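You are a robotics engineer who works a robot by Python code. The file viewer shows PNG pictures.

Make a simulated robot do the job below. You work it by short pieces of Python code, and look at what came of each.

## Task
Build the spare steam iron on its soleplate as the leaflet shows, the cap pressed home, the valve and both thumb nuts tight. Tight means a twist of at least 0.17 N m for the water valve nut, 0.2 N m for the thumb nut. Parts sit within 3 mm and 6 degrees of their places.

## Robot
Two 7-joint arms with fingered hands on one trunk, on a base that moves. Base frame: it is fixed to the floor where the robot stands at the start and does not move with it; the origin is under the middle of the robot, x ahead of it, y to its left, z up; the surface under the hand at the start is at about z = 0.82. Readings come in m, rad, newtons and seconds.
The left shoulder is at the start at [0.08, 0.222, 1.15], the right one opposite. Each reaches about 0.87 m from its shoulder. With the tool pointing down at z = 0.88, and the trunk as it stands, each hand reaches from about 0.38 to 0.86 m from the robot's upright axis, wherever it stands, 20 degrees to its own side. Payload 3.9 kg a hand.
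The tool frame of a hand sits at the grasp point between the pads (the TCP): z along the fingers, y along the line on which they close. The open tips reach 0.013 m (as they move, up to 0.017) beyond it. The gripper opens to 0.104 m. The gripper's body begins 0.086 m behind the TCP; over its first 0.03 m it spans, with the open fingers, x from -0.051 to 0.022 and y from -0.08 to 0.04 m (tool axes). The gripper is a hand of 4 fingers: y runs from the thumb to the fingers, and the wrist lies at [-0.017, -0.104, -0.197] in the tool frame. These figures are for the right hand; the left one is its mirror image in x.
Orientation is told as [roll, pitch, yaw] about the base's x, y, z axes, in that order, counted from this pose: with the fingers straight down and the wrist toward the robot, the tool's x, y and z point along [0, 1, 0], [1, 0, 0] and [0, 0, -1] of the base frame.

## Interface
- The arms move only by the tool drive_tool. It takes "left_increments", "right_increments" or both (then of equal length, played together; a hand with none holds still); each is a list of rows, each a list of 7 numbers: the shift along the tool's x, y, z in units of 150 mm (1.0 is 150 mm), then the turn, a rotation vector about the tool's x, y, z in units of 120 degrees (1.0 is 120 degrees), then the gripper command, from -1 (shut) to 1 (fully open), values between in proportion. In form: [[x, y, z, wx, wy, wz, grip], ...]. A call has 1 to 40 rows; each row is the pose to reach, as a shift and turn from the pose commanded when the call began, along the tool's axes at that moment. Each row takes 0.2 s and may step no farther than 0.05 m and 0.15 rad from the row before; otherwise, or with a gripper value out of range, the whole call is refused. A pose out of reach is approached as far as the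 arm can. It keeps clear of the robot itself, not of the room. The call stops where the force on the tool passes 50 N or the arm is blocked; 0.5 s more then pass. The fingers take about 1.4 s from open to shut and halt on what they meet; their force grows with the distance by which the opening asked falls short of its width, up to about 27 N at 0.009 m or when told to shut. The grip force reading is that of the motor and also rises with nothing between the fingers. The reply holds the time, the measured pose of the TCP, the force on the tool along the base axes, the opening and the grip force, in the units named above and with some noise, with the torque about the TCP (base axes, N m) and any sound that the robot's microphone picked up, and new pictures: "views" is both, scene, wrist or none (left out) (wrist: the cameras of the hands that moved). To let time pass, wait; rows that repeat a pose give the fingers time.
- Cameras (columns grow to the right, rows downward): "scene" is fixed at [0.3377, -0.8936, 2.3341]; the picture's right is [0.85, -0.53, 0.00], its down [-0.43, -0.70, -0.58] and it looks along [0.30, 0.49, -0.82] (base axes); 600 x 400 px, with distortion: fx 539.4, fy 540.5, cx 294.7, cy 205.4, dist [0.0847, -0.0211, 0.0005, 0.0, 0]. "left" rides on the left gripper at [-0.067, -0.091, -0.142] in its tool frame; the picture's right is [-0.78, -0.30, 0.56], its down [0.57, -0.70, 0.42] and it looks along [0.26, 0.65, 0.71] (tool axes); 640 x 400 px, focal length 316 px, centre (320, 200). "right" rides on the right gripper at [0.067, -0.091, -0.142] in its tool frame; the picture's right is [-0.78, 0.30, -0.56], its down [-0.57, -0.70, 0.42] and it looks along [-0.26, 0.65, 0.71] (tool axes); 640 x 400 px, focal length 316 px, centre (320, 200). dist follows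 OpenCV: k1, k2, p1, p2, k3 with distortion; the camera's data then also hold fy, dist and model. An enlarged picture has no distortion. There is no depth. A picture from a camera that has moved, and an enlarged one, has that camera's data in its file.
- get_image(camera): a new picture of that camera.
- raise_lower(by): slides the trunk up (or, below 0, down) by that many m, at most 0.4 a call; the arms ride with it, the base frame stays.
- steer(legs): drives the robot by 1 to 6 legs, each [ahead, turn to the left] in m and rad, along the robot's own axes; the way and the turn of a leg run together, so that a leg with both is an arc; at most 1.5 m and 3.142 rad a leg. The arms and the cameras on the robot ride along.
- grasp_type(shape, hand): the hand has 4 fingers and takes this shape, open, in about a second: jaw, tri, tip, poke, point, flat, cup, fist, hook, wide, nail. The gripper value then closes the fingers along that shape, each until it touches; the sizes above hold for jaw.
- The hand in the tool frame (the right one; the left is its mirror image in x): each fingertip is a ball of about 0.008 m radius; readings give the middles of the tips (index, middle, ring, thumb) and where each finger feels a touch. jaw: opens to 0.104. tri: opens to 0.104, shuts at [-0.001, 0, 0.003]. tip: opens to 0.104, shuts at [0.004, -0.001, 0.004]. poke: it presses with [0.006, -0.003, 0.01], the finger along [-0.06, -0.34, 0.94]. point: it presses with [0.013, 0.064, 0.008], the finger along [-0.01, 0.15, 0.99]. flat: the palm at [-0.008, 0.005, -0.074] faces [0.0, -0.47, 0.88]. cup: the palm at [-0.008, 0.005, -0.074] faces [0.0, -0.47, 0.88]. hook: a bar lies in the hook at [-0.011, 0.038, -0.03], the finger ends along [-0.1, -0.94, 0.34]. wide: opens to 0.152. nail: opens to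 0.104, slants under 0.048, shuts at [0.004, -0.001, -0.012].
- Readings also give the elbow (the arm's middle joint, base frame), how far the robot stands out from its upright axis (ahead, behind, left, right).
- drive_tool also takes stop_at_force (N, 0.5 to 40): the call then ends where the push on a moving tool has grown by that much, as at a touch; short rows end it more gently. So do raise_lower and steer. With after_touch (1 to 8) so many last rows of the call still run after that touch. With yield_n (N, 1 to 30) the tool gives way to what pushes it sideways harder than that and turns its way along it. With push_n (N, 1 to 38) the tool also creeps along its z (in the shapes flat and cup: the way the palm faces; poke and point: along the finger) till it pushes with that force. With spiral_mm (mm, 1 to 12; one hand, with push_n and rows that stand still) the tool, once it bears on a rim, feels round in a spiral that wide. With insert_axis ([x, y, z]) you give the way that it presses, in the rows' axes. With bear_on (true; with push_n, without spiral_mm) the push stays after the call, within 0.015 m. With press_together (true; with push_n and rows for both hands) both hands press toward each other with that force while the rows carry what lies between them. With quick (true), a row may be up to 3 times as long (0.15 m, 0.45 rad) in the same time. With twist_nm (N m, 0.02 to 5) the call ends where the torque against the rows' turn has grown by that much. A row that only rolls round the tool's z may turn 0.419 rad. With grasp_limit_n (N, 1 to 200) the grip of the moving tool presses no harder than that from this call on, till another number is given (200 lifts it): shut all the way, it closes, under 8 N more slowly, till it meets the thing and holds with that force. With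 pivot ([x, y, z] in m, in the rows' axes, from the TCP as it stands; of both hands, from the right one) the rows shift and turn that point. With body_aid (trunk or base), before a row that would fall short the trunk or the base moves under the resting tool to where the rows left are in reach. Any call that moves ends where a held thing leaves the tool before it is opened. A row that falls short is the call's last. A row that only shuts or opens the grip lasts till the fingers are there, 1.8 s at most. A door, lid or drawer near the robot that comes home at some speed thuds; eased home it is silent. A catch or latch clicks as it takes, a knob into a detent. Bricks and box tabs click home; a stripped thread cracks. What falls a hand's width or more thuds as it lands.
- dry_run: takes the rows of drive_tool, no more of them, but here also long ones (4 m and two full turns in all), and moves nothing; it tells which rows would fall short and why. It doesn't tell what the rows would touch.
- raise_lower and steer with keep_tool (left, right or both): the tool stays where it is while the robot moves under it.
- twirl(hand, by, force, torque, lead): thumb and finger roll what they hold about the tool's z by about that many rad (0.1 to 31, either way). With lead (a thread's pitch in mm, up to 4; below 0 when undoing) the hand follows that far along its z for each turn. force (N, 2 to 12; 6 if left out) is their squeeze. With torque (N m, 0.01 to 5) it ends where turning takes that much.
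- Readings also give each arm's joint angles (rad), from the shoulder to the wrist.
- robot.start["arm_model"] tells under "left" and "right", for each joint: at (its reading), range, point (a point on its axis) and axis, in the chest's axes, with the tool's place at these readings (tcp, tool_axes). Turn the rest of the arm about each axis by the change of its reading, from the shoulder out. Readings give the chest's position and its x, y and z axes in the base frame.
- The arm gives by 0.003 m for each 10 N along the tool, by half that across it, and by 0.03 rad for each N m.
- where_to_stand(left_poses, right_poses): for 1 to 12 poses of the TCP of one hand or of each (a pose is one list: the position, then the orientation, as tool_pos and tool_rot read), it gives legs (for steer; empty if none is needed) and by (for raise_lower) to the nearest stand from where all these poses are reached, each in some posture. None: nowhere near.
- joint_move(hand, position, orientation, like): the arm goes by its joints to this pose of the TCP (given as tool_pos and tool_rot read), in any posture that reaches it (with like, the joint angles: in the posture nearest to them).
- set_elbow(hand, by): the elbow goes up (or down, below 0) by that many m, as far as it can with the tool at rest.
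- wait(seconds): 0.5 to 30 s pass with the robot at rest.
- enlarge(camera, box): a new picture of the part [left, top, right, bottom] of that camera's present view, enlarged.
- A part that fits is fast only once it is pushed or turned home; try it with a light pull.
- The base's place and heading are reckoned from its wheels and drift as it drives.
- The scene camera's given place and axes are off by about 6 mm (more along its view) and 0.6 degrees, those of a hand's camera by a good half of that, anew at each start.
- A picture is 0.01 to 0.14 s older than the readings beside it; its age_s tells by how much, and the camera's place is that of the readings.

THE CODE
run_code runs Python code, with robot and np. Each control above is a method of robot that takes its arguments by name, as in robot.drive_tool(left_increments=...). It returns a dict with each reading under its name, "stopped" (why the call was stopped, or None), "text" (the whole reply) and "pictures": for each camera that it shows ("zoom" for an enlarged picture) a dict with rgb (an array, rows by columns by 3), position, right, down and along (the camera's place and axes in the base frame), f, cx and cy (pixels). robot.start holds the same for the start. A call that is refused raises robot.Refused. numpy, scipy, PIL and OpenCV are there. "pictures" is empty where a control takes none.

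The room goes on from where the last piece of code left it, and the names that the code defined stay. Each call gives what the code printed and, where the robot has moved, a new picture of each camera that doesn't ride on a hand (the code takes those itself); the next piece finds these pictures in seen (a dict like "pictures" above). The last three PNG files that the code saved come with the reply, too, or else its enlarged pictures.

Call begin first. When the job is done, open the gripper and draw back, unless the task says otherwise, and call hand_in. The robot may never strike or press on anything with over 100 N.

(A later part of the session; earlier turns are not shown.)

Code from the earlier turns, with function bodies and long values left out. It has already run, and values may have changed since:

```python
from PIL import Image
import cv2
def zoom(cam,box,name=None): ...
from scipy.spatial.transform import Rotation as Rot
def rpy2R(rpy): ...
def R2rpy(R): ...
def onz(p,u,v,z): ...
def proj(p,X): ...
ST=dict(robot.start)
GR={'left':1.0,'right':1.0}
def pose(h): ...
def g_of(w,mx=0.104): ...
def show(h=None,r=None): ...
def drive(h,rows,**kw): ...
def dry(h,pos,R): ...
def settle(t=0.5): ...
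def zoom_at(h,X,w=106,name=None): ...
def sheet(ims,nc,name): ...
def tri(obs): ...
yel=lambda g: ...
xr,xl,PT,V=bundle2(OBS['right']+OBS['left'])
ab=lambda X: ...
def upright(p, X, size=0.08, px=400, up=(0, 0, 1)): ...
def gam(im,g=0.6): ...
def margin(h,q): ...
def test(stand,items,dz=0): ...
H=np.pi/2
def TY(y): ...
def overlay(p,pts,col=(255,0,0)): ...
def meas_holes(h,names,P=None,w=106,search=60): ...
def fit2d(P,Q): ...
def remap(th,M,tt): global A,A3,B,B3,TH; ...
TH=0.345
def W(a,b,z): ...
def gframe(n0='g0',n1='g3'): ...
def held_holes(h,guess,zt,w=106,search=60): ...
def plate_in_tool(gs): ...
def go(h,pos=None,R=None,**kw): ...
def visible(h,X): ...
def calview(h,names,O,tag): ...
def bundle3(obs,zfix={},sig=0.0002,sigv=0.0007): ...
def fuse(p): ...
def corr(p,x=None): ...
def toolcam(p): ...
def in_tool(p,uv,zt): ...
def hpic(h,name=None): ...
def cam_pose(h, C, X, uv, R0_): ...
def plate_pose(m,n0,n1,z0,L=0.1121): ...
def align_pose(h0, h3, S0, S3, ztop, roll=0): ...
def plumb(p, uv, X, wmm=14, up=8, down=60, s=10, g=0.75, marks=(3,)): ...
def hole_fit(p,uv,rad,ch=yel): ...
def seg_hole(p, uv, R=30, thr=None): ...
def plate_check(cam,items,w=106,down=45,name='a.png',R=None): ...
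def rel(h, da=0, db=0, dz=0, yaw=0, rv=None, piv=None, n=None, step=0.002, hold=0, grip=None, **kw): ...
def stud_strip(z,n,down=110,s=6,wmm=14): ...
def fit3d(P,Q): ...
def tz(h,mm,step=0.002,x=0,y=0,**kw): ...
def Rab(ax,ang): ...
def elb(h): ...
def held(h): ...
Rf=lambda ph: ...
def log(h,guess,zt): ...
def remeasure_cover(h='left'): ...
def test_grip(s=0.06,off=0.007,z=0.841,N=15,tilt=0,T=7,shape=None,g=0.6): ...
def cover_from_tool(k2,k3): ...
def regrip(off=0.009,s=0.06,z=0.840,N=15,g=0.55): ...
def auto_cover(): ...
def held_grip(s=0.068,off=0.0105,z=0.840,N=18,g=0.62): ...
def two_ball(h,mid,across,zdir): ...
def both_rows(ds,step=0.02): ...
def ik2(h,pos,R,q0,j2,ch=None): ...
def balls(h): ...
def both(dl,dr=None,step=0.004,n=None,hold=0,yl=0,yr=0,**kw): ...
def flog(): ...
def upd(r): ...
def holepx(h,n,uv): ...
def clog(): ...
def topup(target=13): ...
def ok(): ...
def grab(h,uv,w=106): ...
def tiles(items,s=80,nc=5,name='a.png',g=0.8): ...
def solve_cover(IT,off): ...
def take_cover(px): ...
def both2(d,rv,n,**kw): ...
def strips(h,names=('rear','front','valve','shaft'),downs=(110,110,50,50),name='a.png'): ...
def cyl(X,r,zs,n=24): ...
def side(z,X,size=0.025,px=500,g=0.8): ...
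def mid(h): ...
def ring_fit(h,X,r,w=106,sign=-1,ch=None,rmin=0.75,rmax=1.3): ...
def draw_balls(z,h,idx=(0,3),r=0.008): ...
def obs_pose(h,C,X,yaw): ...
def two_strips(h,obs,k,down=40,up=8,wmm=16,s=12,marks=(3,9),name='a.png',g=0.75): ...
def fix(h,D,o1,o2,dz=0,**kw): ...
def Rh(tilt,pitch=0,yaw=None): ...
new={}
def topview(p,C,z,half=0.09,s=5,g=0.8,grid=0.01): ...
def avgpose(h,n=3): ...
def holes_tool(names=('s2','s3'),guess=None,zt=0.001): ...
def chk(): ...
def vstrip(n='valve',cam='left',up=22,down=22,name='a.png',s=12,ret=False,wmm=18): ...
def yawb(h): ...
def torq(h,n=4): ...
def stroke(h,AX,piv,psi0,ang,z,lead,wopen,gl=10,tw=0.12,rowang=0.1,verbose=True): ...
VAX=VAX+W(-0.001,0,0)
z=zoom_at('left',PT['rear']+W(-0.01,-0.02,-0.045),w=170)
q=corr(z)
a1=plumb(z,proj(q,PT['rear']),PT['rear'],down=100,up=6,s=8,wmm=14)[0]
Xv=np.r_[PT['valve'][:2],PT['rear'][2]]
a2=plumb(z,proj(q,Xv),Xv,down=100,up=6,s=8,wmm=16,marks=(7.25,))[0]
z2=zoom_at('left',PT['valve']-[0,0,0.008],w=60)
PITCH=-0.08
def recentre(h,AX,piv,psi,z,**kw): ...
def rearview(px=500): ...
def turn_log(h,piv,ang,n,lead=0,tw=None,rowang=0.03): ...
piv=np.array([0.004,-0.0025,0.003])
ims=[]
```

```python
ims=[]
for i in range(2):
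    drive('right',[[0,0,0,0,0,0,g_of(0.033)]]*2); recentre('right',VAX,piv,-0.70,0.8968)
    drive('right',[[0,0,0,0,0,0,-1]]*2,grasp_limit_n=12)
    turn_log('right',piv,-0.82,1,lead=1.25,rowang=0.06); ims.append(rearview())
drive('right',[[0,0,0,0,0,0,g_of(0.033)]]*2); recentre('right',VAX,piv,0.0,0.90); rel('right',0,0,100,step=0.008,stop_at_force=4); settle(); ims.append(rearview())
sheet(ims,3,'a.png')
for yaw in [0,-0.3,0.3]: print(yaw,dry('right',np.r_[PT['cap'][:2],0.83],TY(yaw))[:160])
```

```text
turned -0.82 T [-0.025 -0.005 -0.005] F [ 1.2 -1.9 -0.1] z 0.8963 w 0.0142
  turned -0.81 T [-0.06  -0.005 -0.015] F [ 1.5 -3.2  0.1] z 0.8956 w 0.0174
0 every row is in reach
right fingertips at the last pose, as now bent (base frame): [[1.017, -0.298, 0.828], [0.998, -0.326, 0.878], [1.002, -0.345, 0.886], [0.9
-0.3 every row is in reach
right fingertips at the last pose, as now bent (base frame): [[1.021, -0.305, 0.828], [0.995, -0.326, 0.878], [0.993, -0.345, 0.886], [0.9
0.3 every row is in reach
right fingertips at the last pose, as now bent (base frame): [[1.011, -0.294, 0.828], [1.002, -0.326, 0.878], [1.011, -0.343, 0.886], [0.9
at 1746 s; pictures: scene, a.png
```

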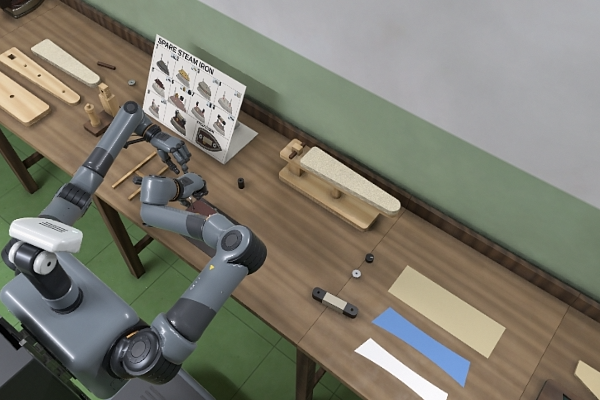

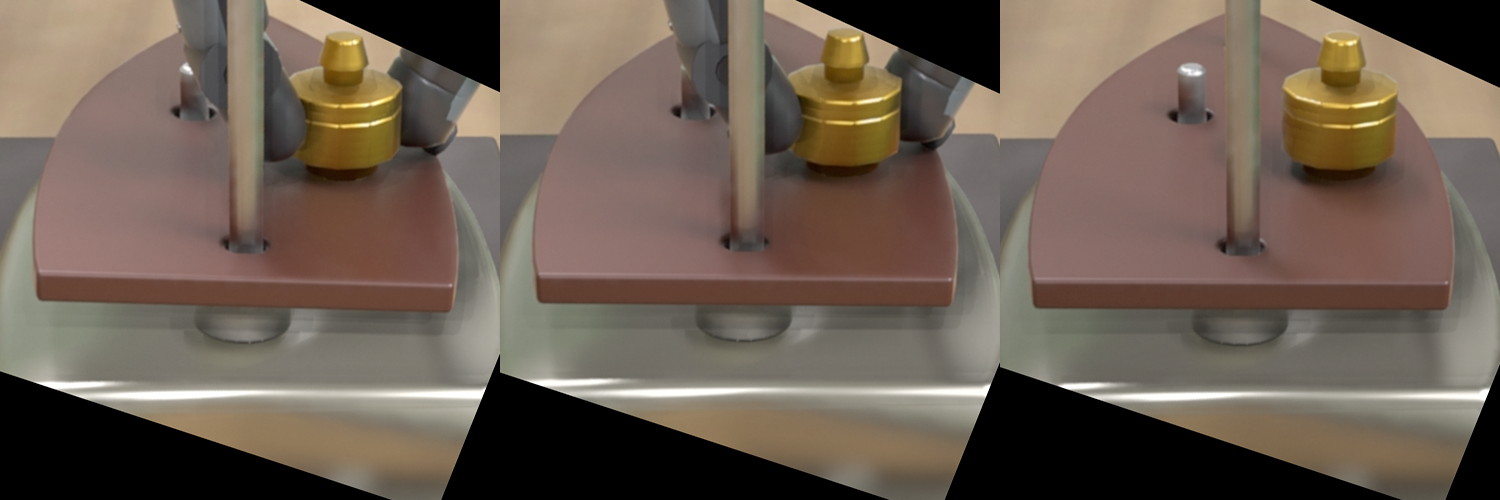

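```python
go('right',W(0.62,-0.36,1.02),TY(0.0)); go('right',W(0.76,-0.66,0.93),TY(0.0)); print(ST['right_joint angles'],ST['right_elbow']); settle()
zc1=zoom_at('right',PT['cap'],w=106,name='a.png')
go('right',W(0.825,-0.67,0.885),TY(0.0)); settle(); print(ST['right_joint angles'])
zc2=zoom_at('right',PT['cap'],w=106,name='b.png')
```

```text
[1.504, 1.29, -1.799, 1.482, 1.442, -0.578, 0.635] [0.5538, -0.5558, 1.234]
[1.379, 0.97, -1.696, 0.977, 1.691, -0.579, 0.311]
at 1753 s; pictures: scene, a.png, b.png
```

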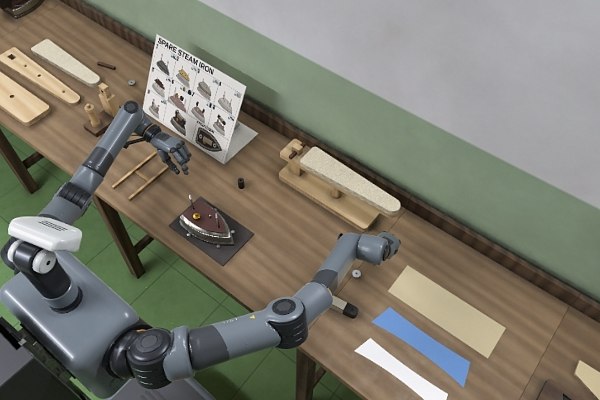

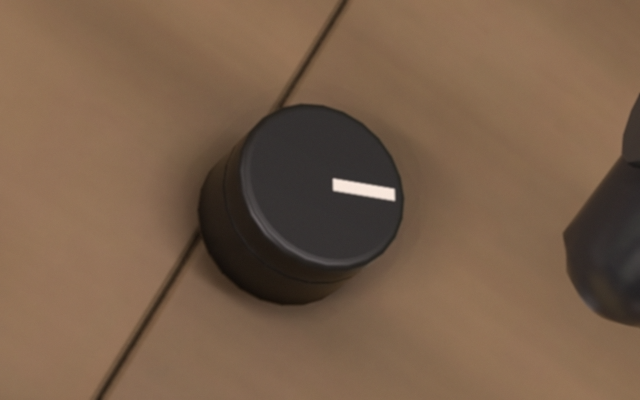

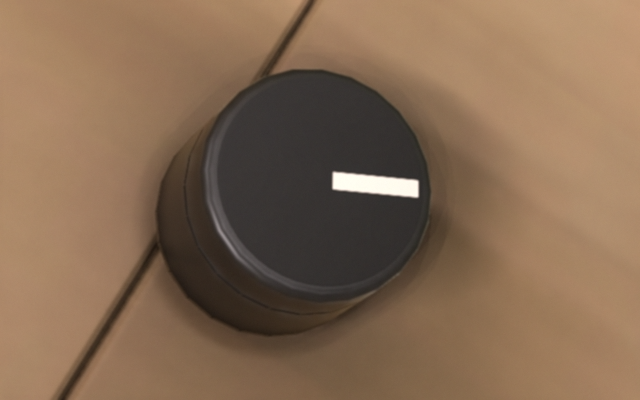

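```python
q1,q2=corr(zc1),corr(zc2)
Xi,e1=tri([(q1,(333,184.5)),(q2,(332.5,181))]); Xo,e2=tri([(q1,(395,195)),(q2,(419,189))]); print(ab(Xi),Xi[2],e1,ab(Xo),Xo[2],e2)
zt=(Xi[2]+Xo[2])/2
for q,ui,uo in [(q1,(333,184.5),(395,195)),(q2,(332.5,181),(419,189))]:
    d=ab(onz(q,*uo,zt)-onz(q,*ui,zt)); print('mark',d,np.arctan2(d[1],d[0]))
im,ftop=topview(zc2,PT['cap'],zt,half=0.02,s=15,grid=0.005); sheet([im,side(zc1,np.r_[PT['cap'][:2],0.8285],size=0.02,px=601)],2,'a.png')
```

```text
[ 0.8337 -0.6414] 0.833410638554381 [0. 0.] [ 0.8391 -0.6508] 0.8326749789773896 [0. 0.]
mark [ 0.0049 -0.0092] -1.0793967175055306
mark [ 0.005  -0.0093] -1.0738794258081532
at 1753 s; pictures: a.png
```

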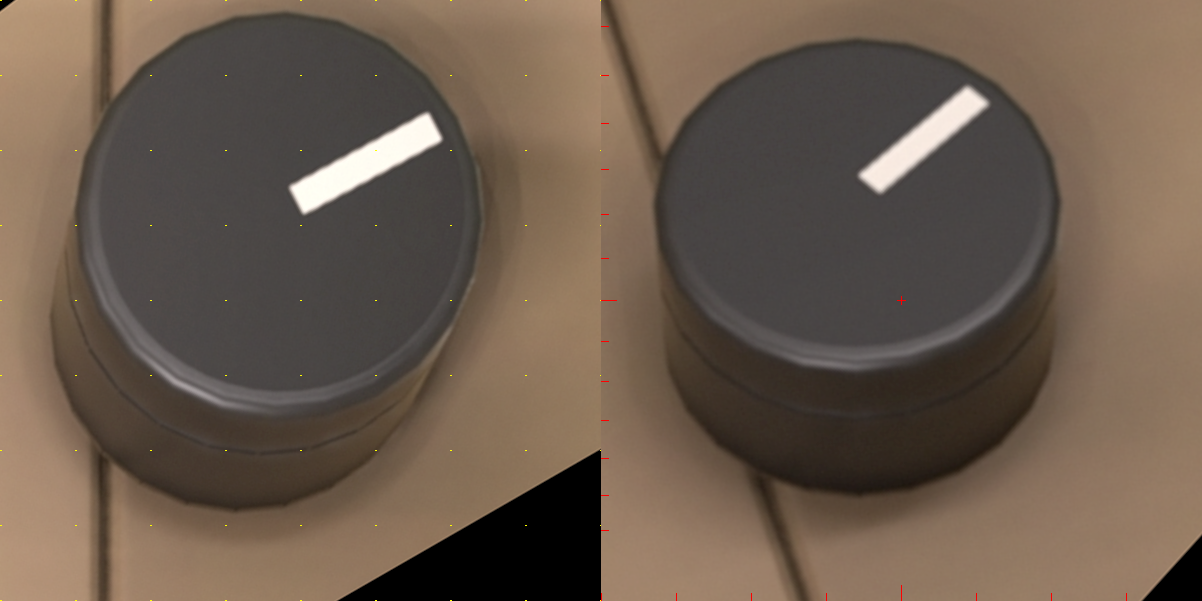

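```python
uvc=proj(q2,ftop(279,212)); X=onz(q2,*uvc,0.8365); X1=onz(q1,*proj(q1,X),0.8365); print(ab(X)); 
print(ab(onz(q1,333,184.5,0.8365)),ab(onz(q2,332.5,181,0.8365)))
PT['cap']=X; Rn=rpy2R(TY(-0.63))@Rot.from_rotvec([-0.03,0,0]).as_matrix(); m=np.array([0.0040,-0.0015,0.003])
drive('right',[[0,0,0,0,0,0,g_of(0.042)]]*2)
go('right',np.r_[(X-Rn@m)[:2],0.862],Rn,step=0.012); t=avgpose('right',2); R=pose('right')[1]; print(ST['right_fingertips'])
z=zoom_at('right',X,w=130); Image.fromarray(overlay(z,cyl(X,0.013,[0.8365])+[np.r_[(t+R@m)[:2],0.8365]])).save('a.png'); hpic('right','b.png');
```

```text
[ 0.8314 -0.6396]
[ 0.8316 -0.6408] [ 0.8321 -0.6408]
[[0.0087, 0.0276, 0.0033], [-0.0105, -0.0044, -0.0464], [-0.0299, -0.0073, -0.0547], [0.0006, -0.0293, 0.0034]]
at 1757 s; pictures: scene, a.png, b.png
```

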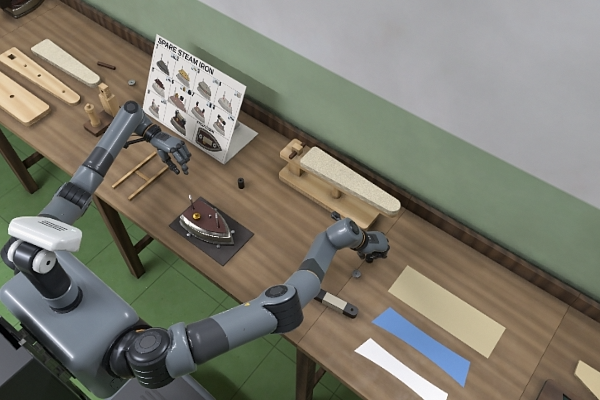

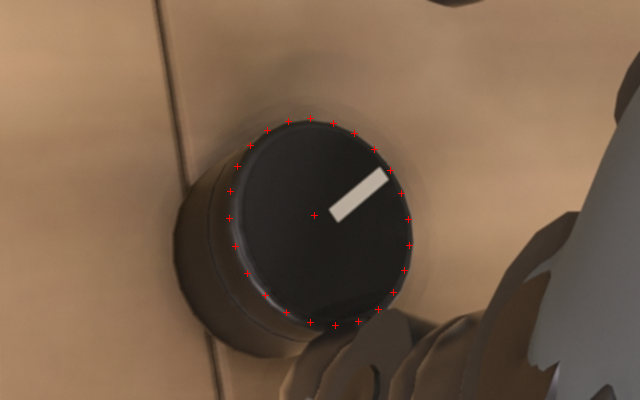

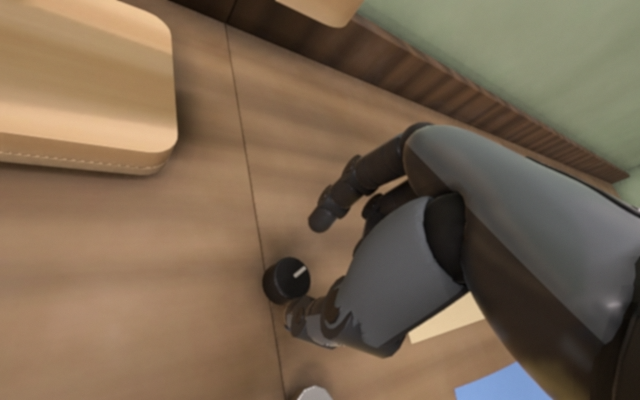

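```python
X=onz(corr(z),322,225,0.8365); d=ab(X-(t+R@m))*1000; print(d)
rel('right',d[0],d[1],(0.8348-t[2])*1000,step=0.003,stop_at_force=3); tg=avgpose('right',2); Rg=pose('right')[1]; print(tg)
drive('right',[[0,0,0,0,0,0,-1]]*3,grasp_limit_n=10); show('right'); print(ST['right_fingertips'],ST.get('right_touch'))
rel('right',0,0,15,step=0.004); settle(); print(ST.get('right_touch'),ST['right_mean force'])
t,R=pose('right'); kc=Rg.T@(X-tg); print(kc)
zn=zoom_at('right',t+R@kc,w=130); Image.fromarray(overlay(zn,cyl(t+R@kc,0.013,[(t+R@kc)[2]])+[t+R@kc])).save('a.png')
```

```text
[-1.2777 -0.8355]
[ 1.0006 -0.3144  0.8351]
right t 1761.8 pos [ 1.0006 -0.3143  0.835 ] rot [-0.005 -0.033 -0.281] F [0.2, 0.1, 0.0] T [0.01, 0.03, 0.01] w 0.0222 gf 5.0 | stopped: None
[[0.0078, 0.0178, 0.0037], [-0.0105, -0.0038, -0.0535], [-0.0296, -0.0072, -0.0624], [-0.0008, -0.0184, 0.0024]] [[0.0071, 0.013, 0.0045], None, None, [0.0001, -0.012, 0.0034]]
[[0.0071, 0.0136, 0.0037], None, None, [0.0003, -0.013, 0.0038]] [0.13, -0.07, -0.08]
[ 0.0041 -0.0004 -0.0014]
at 1764 s; pictures: scene, a.png
```

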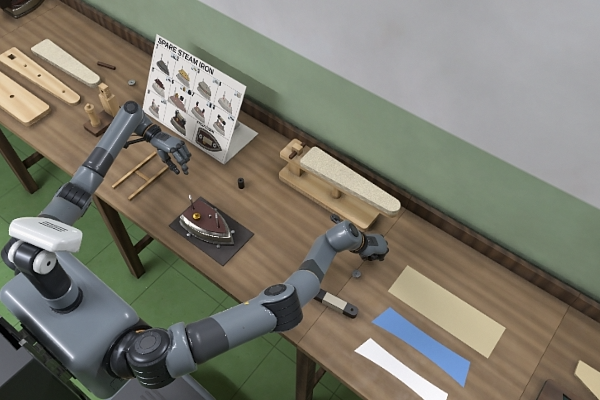

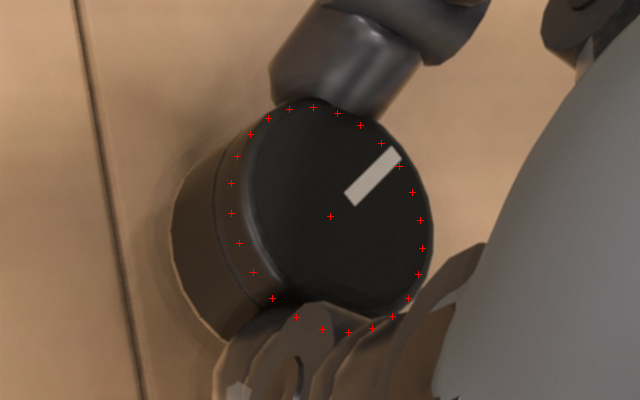

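```python
q=corr(zn); zt=(t+R@kc)[2]+0.0007; d=ab(onz(q,397,152.5,zt)-onz(q,349.5,199.5,zt)); am=np.arctan2(d[1],d[0]); print('mark',am,np.linalg.norm(d))
kc=in_tool(zn,(339,207),kc[2]-0.0007); print(kc)
Rp=Rot.from_rotvec([0,0,-0.005-am]).as_matrix()@R; print(R2rpy(Rp)-[0,0,TH])
rel('right',-30,0,60,step=0.012); assert held('right')
go('right',W(0.68,-0.42,0.995),Rp,step=0.02); assert held('right')
tgt=PT['shaft']+[0,0,0.016+0.007]-Rp@kc
go('right',np.r_[tgt[:2],0.995],Rp,step=0.02); assert held('right')
go('right',tgt+[0,0,0.02],Rp,step=0.008,stop_at_force=3); go('right',tgt,Rp,step=0.004,stop_at_force=3); settle(); show('right'); print(ST['right_joint angles'])
rel('left',30,0,0,step=0.01); settle()
D=two_strips('right','left',kc,down=45,up=10,marks=(2.5,13),s=11,wmm=18); hpic('left','b.png');
```

```text
mark -1.025095330196696 0.010155088119763305
[ 0.0041 -0.0002 -0.0021]
[-0.005  -0.034   0.3815]
OFF by 0.0042915684117041854 0.006067818800666828 n about the tool's z of: [2.094, -2.443]
trunk travel left (down, up): [-0.623, 0.317]
robot x, y, heading: [0.1582, -0.222, 0.315]
stands out: [0.657, 0.24, 0.546, 0.33]
chest position: [0.1545, -0.2251, 1.1686]
chest axes: [[0.9493, 0.3144, 0.0], [-0.3144, 0.9493, -0.0006], [-0.0001, 0.0005, 1.0]]
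OFF by 0.004781817013416019 0.009402286698753074 bout the tool's z of: [2.094, -0.698]
trunk travel left (down, up): [-0.623, 0.317]
robot x, y, heading: [0.1582, -0.222, 0.315]
stands out: [0.657, 0.24, 0.546, 0.326]
chest position: [0.1559, -0.226, 1.1717]
chest axes: [[0.9493, 0.3143, -0.0004], [-0.3143, 0.9493, -0.0001], [0.0003, 0.0002, 1.0]]
right t 1776.8 pos [0.633  0.0573 0.9144] rot [-0.005 -0.036  0.738] F [0.4, 0.4, 0.1] T [0.0, -0.01, -0.04] w 0.0228 gf 4.9 | stopped: None
[1.742, 0.583, -1.847, 1.878, 0.827, -0.885, 1.651]
dirs [array([-0.9978,  0.0669]), array([-0.2134, -0.977 ])]
at 1778 s; pictures: scene, a.png, b.png
```

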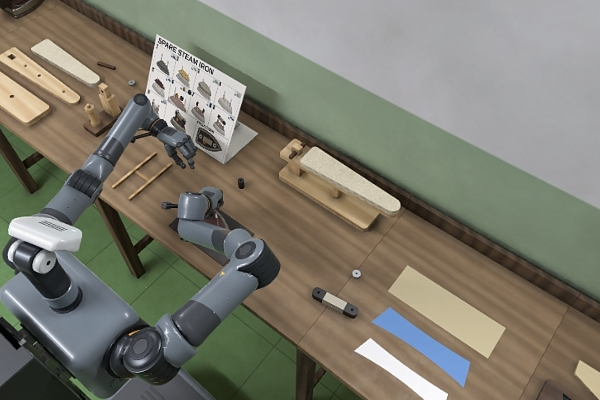

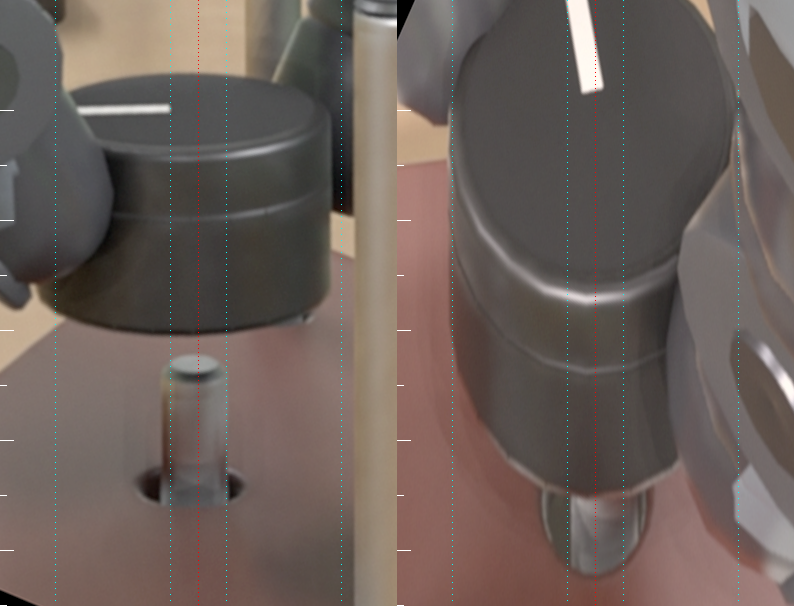

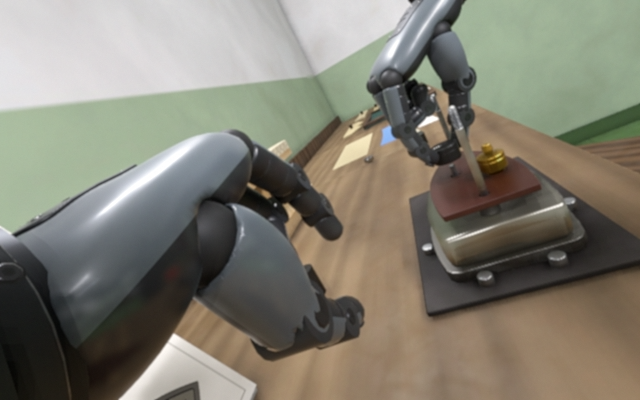

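```python
fix('right',D,0.95,0.4,dz=-4); settle()
D=two_strips('right','left',kc,down=40,up=10,marks=(2.5,13),s=11,wmm=18,name='b.png')
r=rel('right',0,0,-16,step=0.001,stop_at_force=2.5); settle(); show('right'); print(ST['right_mean force'],ST.get('heard'))
D=two_strips('right','left',kc,down=35,up=16,marks=(2.5,13),s=11,wmm=18)
```

```text
shift [-0.9655 -0.1986]
dirs [array([-0.9977,  0.0684]), array([-0.2124, -0.9772])]
right t 1783.9 pos [0.6324 0.0568 0.8957] rot [-0.006 -0.037  0.737] F [-1.2, 0.6, 1.4] T [0.02, -0.04, -0.01] w 0.0235 gf 8.0 | stopped: None
[-0.39, 0.37, 1.77] None
dirs [array([-0.9975,  0.0704]), array([-0.214 , -0.9768])]
at 1784 s; pictures: scene, b.png, a.png
```

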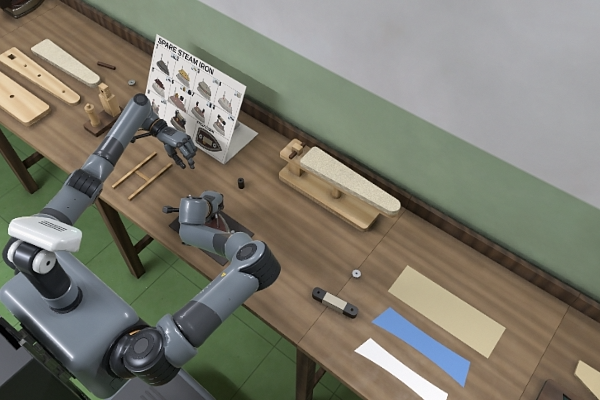

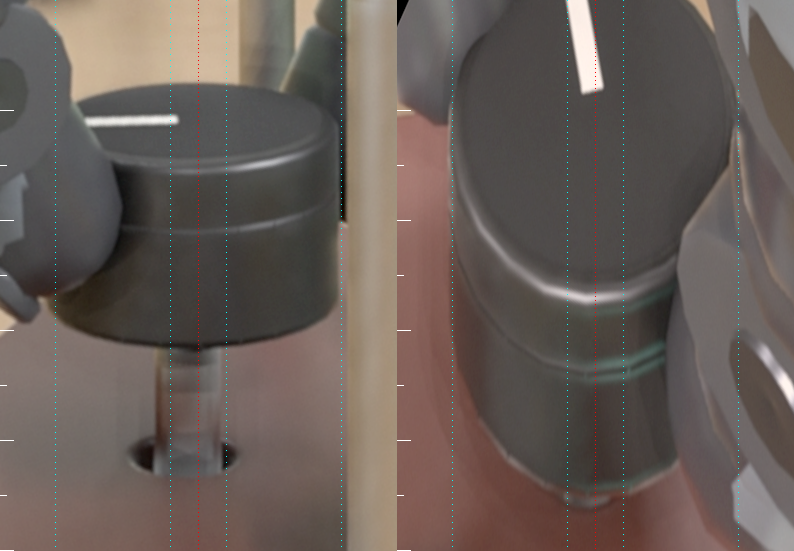

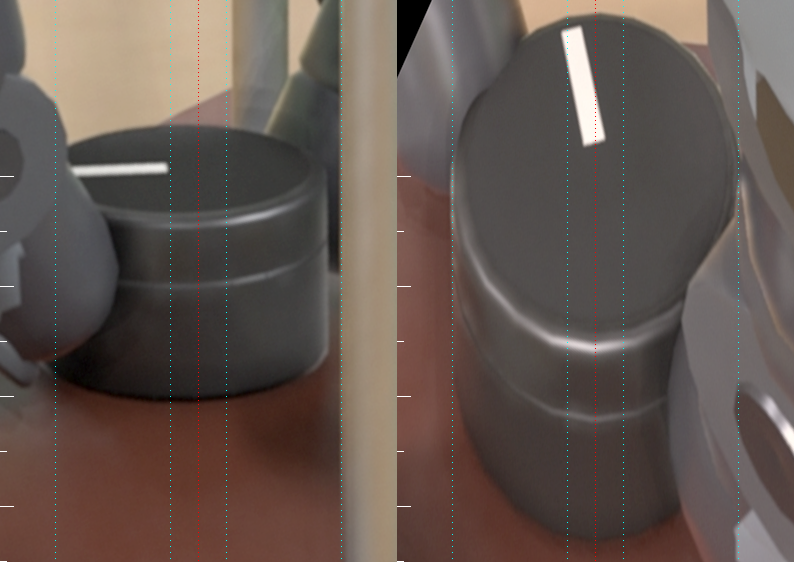

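```python
def mark_dir(z,zt):
    q=corr(z); im=np.asarray(z['rgb']).astype(float); t,R=pose('right'); c=proj(q,np.r_[PT['shaft'][:2],zt])
    top,f=topview(z,PT['shaft'],zt,half=0.016,s=20,g=1.0,grid=0.1); n=top.shape[0]//2; yy,xx=np.mgrid[:top.shape[0],:top.shape[1]]
    g=top.astype(float).min(2); mk=(g>0.5*(np.percentile(g[np.hypot(xx-n,yy-n)<200],99.5)+np.median(g[np.hypot(xx-n,yy-n)<200])))&(np.hypot(xx-n,yy-n)<290)
    nl,lab,st,ce=cv2.connectedComponentsWithStats(mk.astype(np.uint8)); k=1+np.argmin([np.hypot(*(ce[i]-[n,n-130]))+(1e4 if st[i,4]<2000 else 0) for i in range(1,nl)])
    P=np.stack([-(yy[lab==k]-n),-(xx[lab==k]-n)],1).astype(float); u,s_,vt=np.linalg.svd(P-P.mean(0),full_matrices=False); d=vt[0]*np.sign(vt[0]@P.mean(0))
    return np.arctan2(d[1],d[0]),top
z=zoom_at('right',np.r_[PT['shaft'][:2],0.898],w=130); am,top=mark_dir(z,0.898); print(am,np.degrees(am)); Image.fromarray(top).save('a.png')
print('studs',np.degrees(np.arctan2(*(ab(new['front']-new['rear'])[::-1]))+H))
```

```text
0.02052293067355126 1.1758773108340672
studs -0.502211681396192
at 1784 s; pictures: a.png
```

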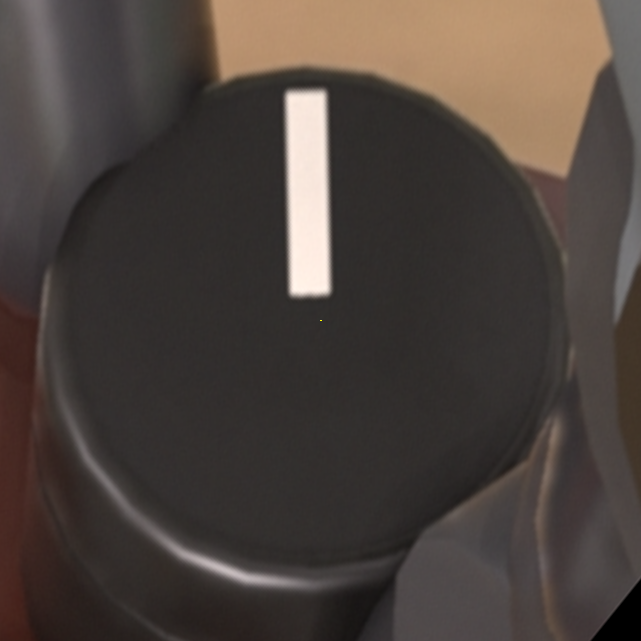

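```python
rel('right',0,0,0,yaw=-0.025,piv=kc); drive('right',[[0,0,0,0,0,0,g_of(0.038)]]*3)
rel('right',0,0,24,step=0.006); settle()
def capstrip(cam='left'):
    z=zoom_at(cam,PT['shaft'],w=106); q=corr(z); return plumb(z,proj(q,PT['shaft']),PT['shaft'],down=22,up=14,s=14,wmm=20,marks=(13,),g=0.6)[0]
c0=capstrip()
drive('right',[[0,0,0,0,0,0,g_of(0.002)]]*3); settle(); print(ST['right_fingertips'],ST['right_finger_force'])
t,R=pose('right'); CAPX=np.r_[(PT['shaft']+W(-0.0003,0.0008,0))[:2],0.898]; d=ab(CAPX-(t+R@mid('right')))*1000; print(d)
rel('right',d[0],d[1],0); r=rel('right',0,0,-16,step=0.001,stop_at_force=2.5); show('right')
r=drive('right',[[0,0,0,0,0,0,GR['right']]]*10,push_n=10); show('right'); print(ST.get('heard'),ST.get('right_touch'))
c1=capstrip(); sheet([c0,c1],2,'a.png')
```

```text
[[0.0068, 0.0008, 0.0029], [-0.0112, -0.0028, -0.0524], [-0.0297, -0.007, -0.06], [-0.0023, -0.0066, 0.0021]] 9.9
[3.373 2.696]
STOPPED: stopped in row 11 (right hand): the force on the tool changed by as much as was asked; the commanded pose now lies on th
right t 1794.8 pos [0.6343 0.0609 0.9121] rot [-0.008 -0.036  0.712] F [-0.9, -0.1, 1.1] T [-0.02, 0.01, -0.01] w 0.0 gf 10.2 | stopped: stopped in row 11 (right hand): the force on the tool changed by as much as was asked; the commanded pose now lies on the row's line, as far along as the tool got
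right t 1797.1 pos [0.6339 0.0605 0.9101] rot [-0.005 -0.039  0.711] F [-1.5, -1.6, 9.8] T [-0.08, 0.1, -0.01] w 0.0 gf 10.0 | stopped: None
snap [None, None, None, [0.0018, -0.0055, 0.0085]]
at 1797 s; pictures: scene, a.png
```

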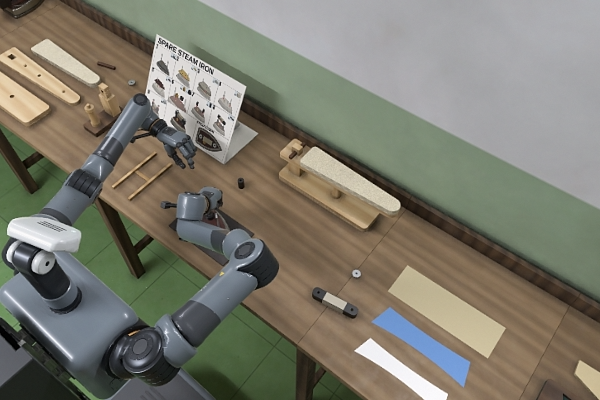

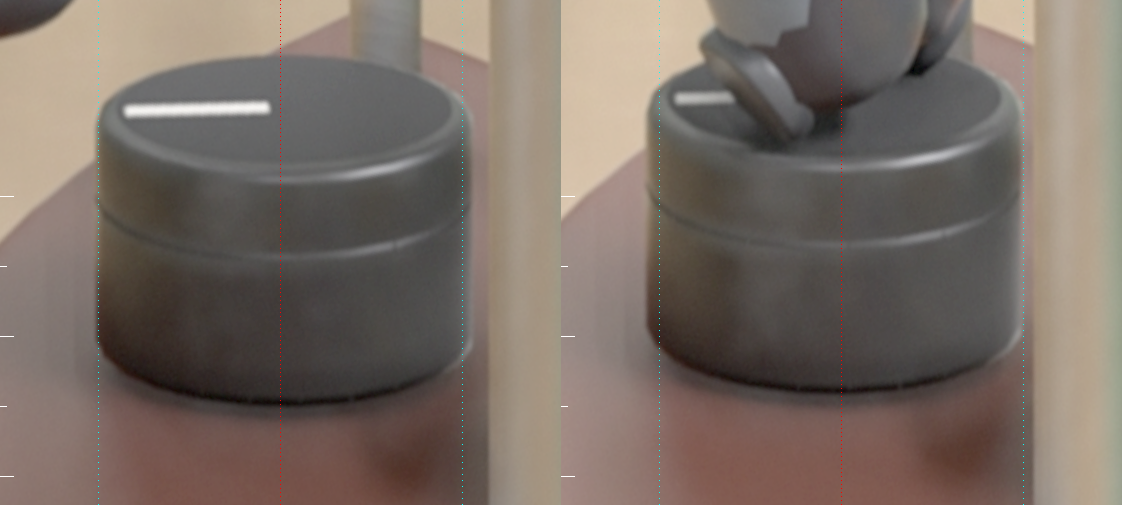

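```python
ST.pop('heard',None)
r=drive('right',[[0,0,0,0,0,0,GR['right']]]*12,push_n=18); show('right'); print(ST.get('heard'))
c2=capstrip()
rel('right',0,0,14,step=0.004); drive('right',[[0,0,0,0,0,0,g_of(0.040)]]*3); settle(); c3=capstrip()
t,R=pose('right'); d=ab(CAPX-(t+R@np.array([0.004,-0.0005,0])))*1000
rel('right',d[0],d[1],(0.8965-t[2])*1000,step=0.003,stop_at_force=3)
drive('right',[[0,0,0,0,0,0,-1]]*3,grasp_limit_n=10); settle(); print(ST['right_mean force'],ST.get('right_touch'))
for i in range(3):
    rel('right',0,0,0.7); settle(); print(pose('right')[0][2],ST['right_mean force'],ST.get('heard'))
    if ST['right_mean force'][2]<-2.5: break
c4=capstrip(); sheet([c1,c2,c3,c4],2,'a.png')
```

```text
right t 1799.8 pos [0.6326 0.0599 0.9108] rot [-0.005 -0.042  0.715] F [-1.7, -3.2, 18.0] T [-0.12, 0.16, 0.01] w 0.0 gf 9.8 | stopped: None
None
[-0.34, 1.9, 0.4] [[0.0065, 0.0122, 0.0044], None, None, [0.0013, -0.0145, 0.0028]]
0.8963 [0.2, 2.52, 0.16] None
0.8964 [0.69, 3.05, -0.57] None
0.8967 [0.04, 3.36, -1.78] None
at 1811 s; pictures: scene, a.png
```

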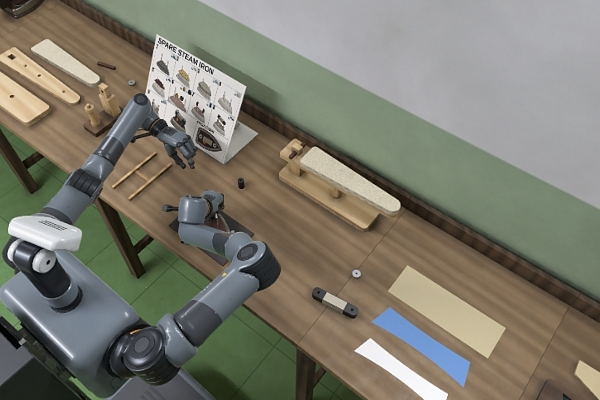

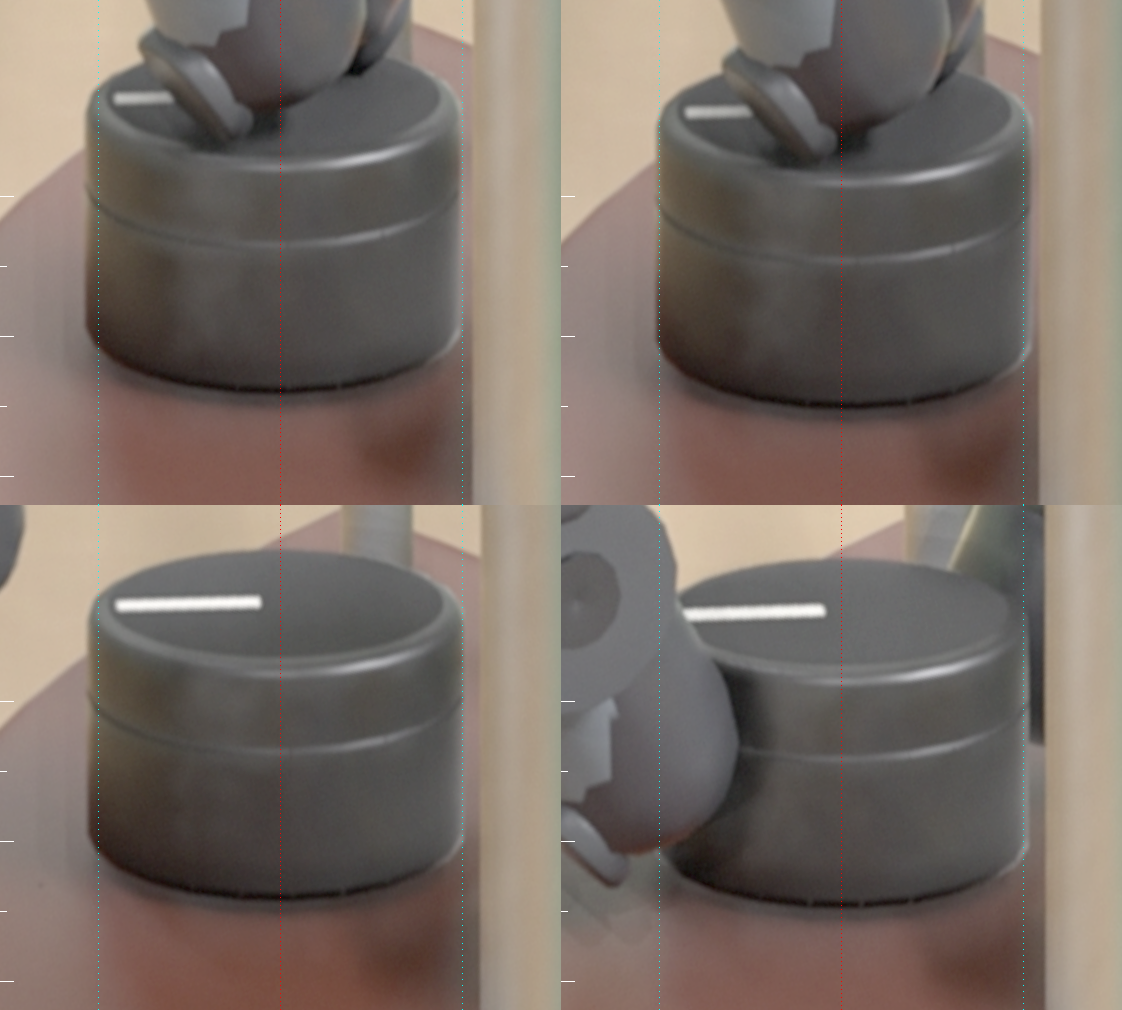

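```python
rel('right',0,0,-1.5); drive('right',[[0,0,0,0,0,0,g_of(0.038)]]*3); rel('right',0,0,95,step=0.008,stop_at_force=4)
drive('right',[[0,0,0,0,0,0,g_of(0.033)]]*2)
rel('left',-30,0,0,step=0.01)
PITCH=-0.06
t,R=pose('right'); Rt=rpy2R(TY(0.15)); go('right',np.r_[(VAX-Rt@piv)[:2],0.99],Rt)
recentre('right',VAX,piv,0.15,0.92,stop_at_force=3); recentre('right',VAX,piv,0.25,0.8965,stop_at_force=3)
print('free',torq('right',4)); ims=[rearview()]
drive('right',[[0,0,0,0,0,0,-1]]*2,grasp_limit_n=20); print(torq('right',2),ST['right_fingertips'],ST.get('right_touch'))
turn_log('right',piv,0.55,3,lead=1.25,tw=0.2); ims.append(rearview()); print(ST.get('heard')); sheet(ims,2,'a.png')
```

```text
free (array([0.0075, 0.025 , 0.0075]), array([-0.0725,  0.0675, -0.05  ]))
(array([-0.005, -0.01 , -0.025]), array([-1.285,  0.215,  0.06 ])) [[0.0079, 0.0134, 0.0034], [-0.0105, -0.0035, -0.0571], [-0.03, -0.0048, -0.0646], [-0.001, -0.0181, 0.0018]] [[0.0058, 0.0086, 0.0019], None, None, [0.0007, -0.0134, 0.0018]]
  turned 0.18 T [-0.04   0.085  0.035] F [-1.9 -1.6  0.1] z 0.8945 w 0.0174
  turned 0.36 T [-0.02  0.03  0.01] F [-3.2 -0.7  0.1] z 0.8942 w 0.0164
  turned 0.54 T [-0.01   0.015  0.045] F [-2.5  2.2  0.3] z 0.8933 w 0.0162
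None
at 1839 s; pictures: scene, a.png
```

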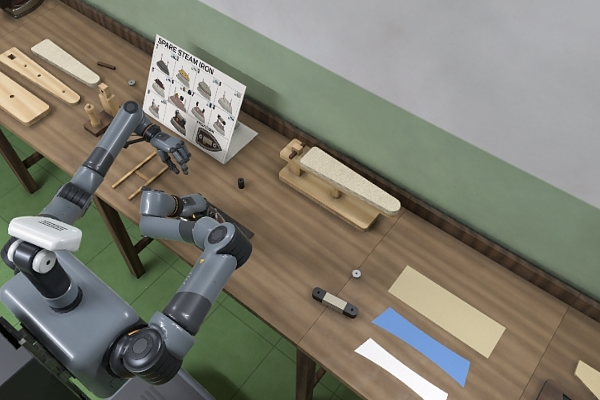

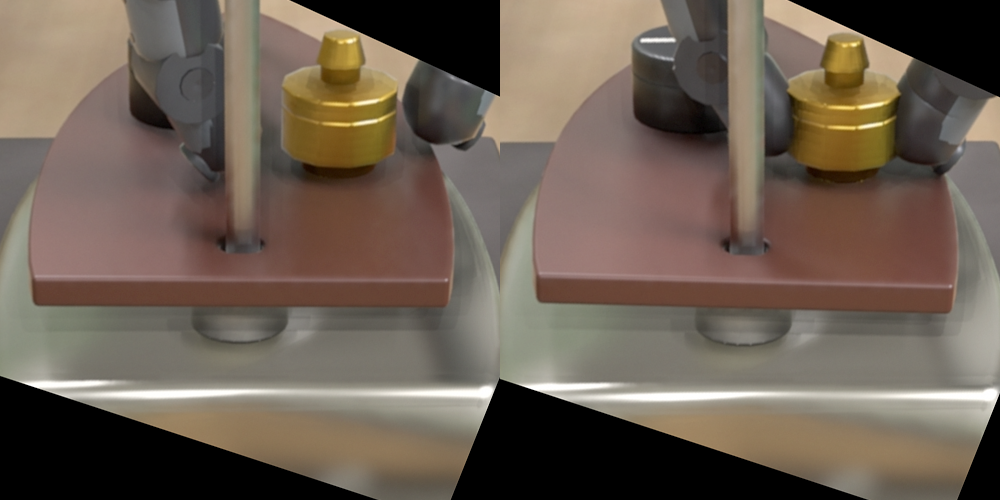

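```python
def vstroke(n=3,ang=0.55,tw=0.22,gl=22,z=0.8972,psi=0.25,up=1.5):
    drive('right',[[0,0,0,0,0,0,g_of(0.031)]]*2); rel('right',0,0,2); recentre('right',VAX,piv,psi,z)
    drive('right',[[0,0,0,0,0,0,-1]]*2,grasp_limit_n=gl); T,F=torq('right',2); print('grip',np.round(T,3),np.round(F,1),ST['right_finger_force'],pose('right')[0][2])
    r=turn_log('right',piv,ang,n,lead=-up*2*np.pi/ang,tw=tw); print(ST.get('heard'),ST.get('right_touch')); return r
ims=[]
r=vstroke(); ims.append(rearview()); sheet(ims,1,'a.png')
```

```text
grip [-0.02  -0.01   0.045] [ 0.8 -0.3 -0.1] 9.8 0.8985
  turned 0.18 T [ 0.025 -0.025  0.03 ] F [ 1.  -2.6 -1.2] z 0.8974 w 0.0163
  turned 0.36 T [-0.015 -0.01   0.015] F [ 0.3 -4.7  0.2] z 0.8995 w 0.0163
  turned 0.55 T [-0.02 -0.02  0.04] F [ 0.6 -3.7 -1.4] z 0.8993 w 0.0163
None [[0.007, 0.0108, 0.0037], None, None, [0.0022, -0.0118, 0.0029]]
at 1853 s; pictures: scene, a.png
```

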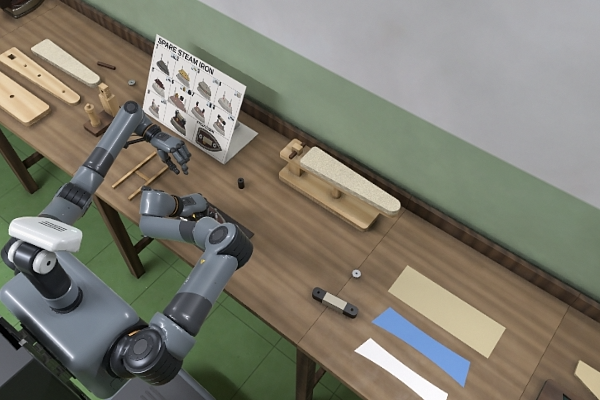

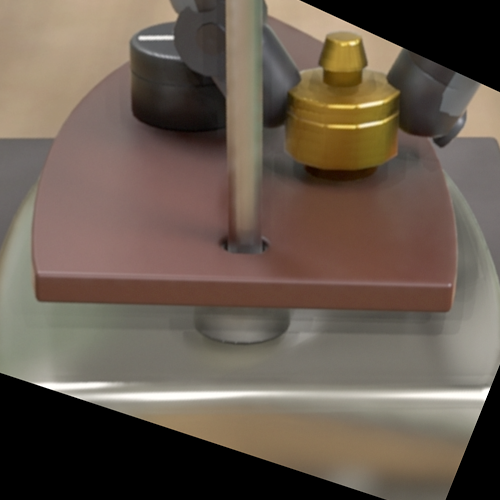

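```python
def nutview(h='right',w=110,k=np.array([0.004,-0.002,0.0])):
    t,R=pose(h); u,v=proj(toolcam({'hand':h,'f':315.5,'cx':320.,'cy':200.}),k); hh=w*400/640
    z=zoom(h,[int(u-w/2),int(v-hh/2),int(u+w/2),int(v+hh/2)]); return gam(z['rgb'],0.8)[:,120:520]
def vstroke(n=2,ang=0.55,tw=0.22,gl=22,z=0.8955,psi=0.25,up=0.7):
    drive('right',[[0,0,0,0,0,0,g_of(0.031)]]*2); rel('right',0,0,1.5); recentre('right',VAX,piv,psi,z+0.0005); t=avgpose('right',2); rel('right',0,0,(z-t[2])*1000)
    drive('right',[[0,0,0,0,0,0,-1]]*3,grasp_limit_n=gl); T,F=torq('right',2); print('grip',np.round(T,3),np.round(F,1),ST['right_finger_force'],pose('right')[0][2]); a=nutview()
    r=turn_log('right',piv,ang,n,lead=-up*2*np.pi/ang,tw=tw); print(ST.get('heard'),ST.get('right_touch'),ST['right_finger_force']); return r,[a,nutview(),rearview(400)]
ims=[]
for i in range(2):
    r,im=vstroke(); ims+=im
    if r['stopped']: break
sheet(ims,3,'a.png')
```

```text
grip [-0.095  0.05   0.005] [-2.1  1.2 -0.2] 21.9 0.8947
  turned 0.28 T [-0.045  0.02   0.035] F [ 0.2  1.3 -1.2] z 0.8944 w 0.0175
  turned 0.55 T [-0.045  0.04   0.055] F [-1.   0.7 -5.2] z 0.8941 w 0.0158
None [[0.0068, 0.0071, 0.0017], None, None, [-0.0006, -0.0129, 0.001]] 21.7
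grip [ 0.005 -0.015 -0.015] [-2.3  0.4 -0.2] 22.7 0.8946
  turned 0.27 T [-0.005  0.03   0.065] F [-1.8  1.6 -0.5] z 0.8953 w 0.0165
  turned 0.55 T [-0.045 -0.03   0.07 ] F [-0.4  0.9 -2.7] z 0.8947 w 0.0164
None [[0.0061, 0.0093, 0.002], None, None, [0.0023, -0.013, 0.0016]] 22.4
at 1886 s; pictures: scene, a.png
```

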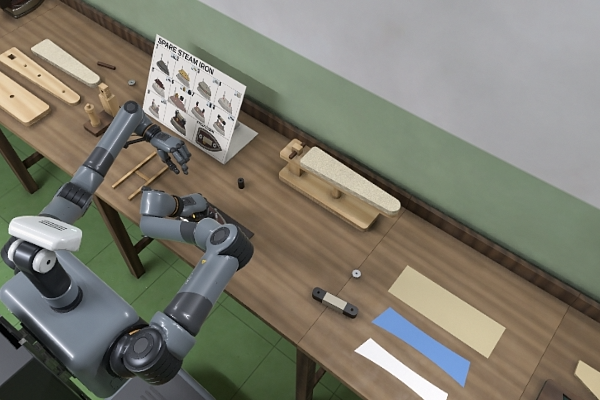

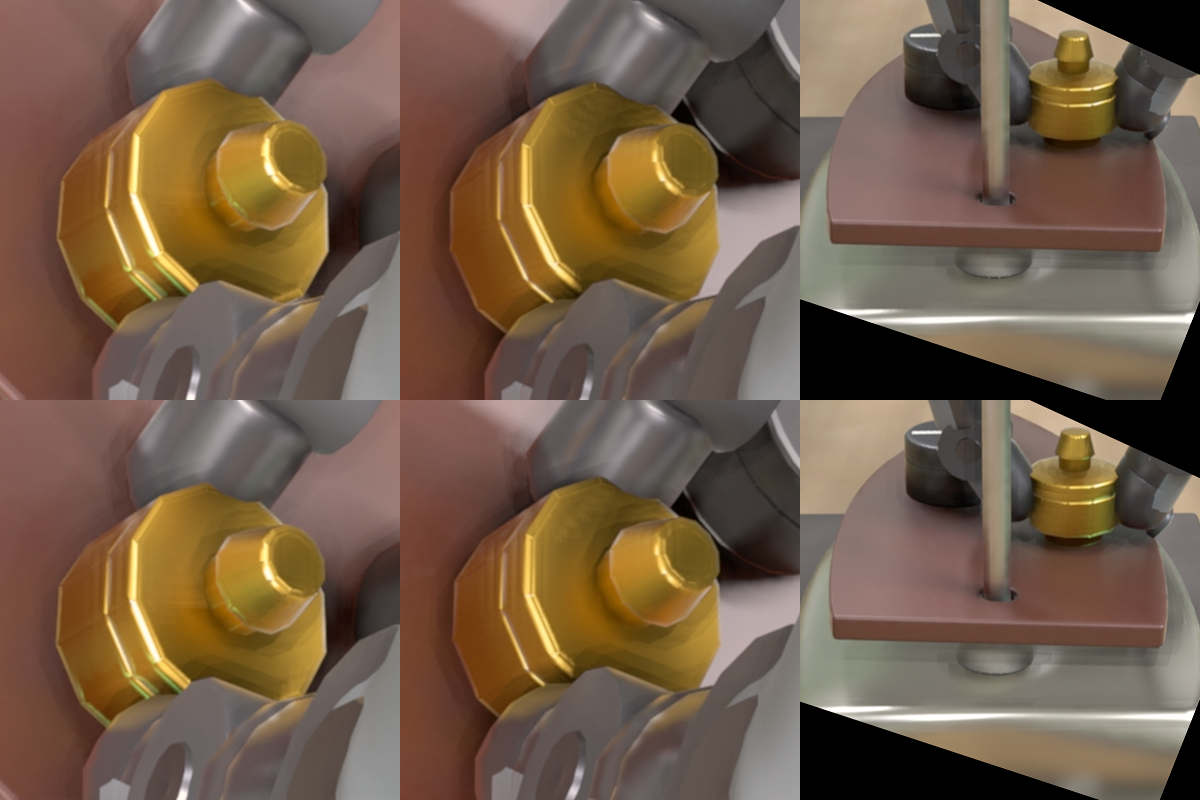

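```python
ims=[]
for i in range(3):
    r,im=vstroke(n=2,ang=0.52+0.0,up=0.3); ims+=im
    if r['stopped'] or ST.get('heard'): break
sheet(ims,3,'a.png')
```

```text
grip [-0.01  -0.01  -0.035] [-0.8  0.9  0.1] 22.2 0.8937
  turned 0.26 T [ 0.    -0.035  0.095] F [1.1 2.7 0.1] z 0.8935 w 0.0158
  turned 0.52 T [-0.005 -0.015  0.095] F [-1.3 -0.9  0.1] z 0.8935 w 0.0147
None [[0.007, 0.0079, 0.0032], None, None, [0.001, -0.0128, 0.0016]] 22.3
grip [ 0.005 -0.02  -0.025] [-0.1  0.8  0.1] 10.1 0.8942
  turned 0.26 T [-0.005  0.     0.09 ] F [ 0.6  3.1 -0.2] z 0.8947 w 0.0146
  turned 0.51 T [0.    0.015 0.1  ] F [ 1.8  4.  -0.1] z 0.8955 w 0.0145
None [[0.0059, 0.0102, 0.0026], None, None, [0.0011, -0.0119, 0.0021]] 21.7
grip [-0.025  0.005  0.02 ] [-1.2  1.7 -0.3] 22.1 0.8942
  turned 0.26 T [-0.02  0.01  0.03] F [-0.8 -0.8  0.2] z 0.8944 w 0.015
  turned 0.52 T [-0.06  0.03  0.06] F [-2.1 -1.8 -1.6] z 0.8939 w 0.0151
pop [[0.0073, 0.0086, 0.0022], None, None, [0.001, -0.0138, 0.0018]] 21.8
at 1930 s; pictures: scene, a.png
```

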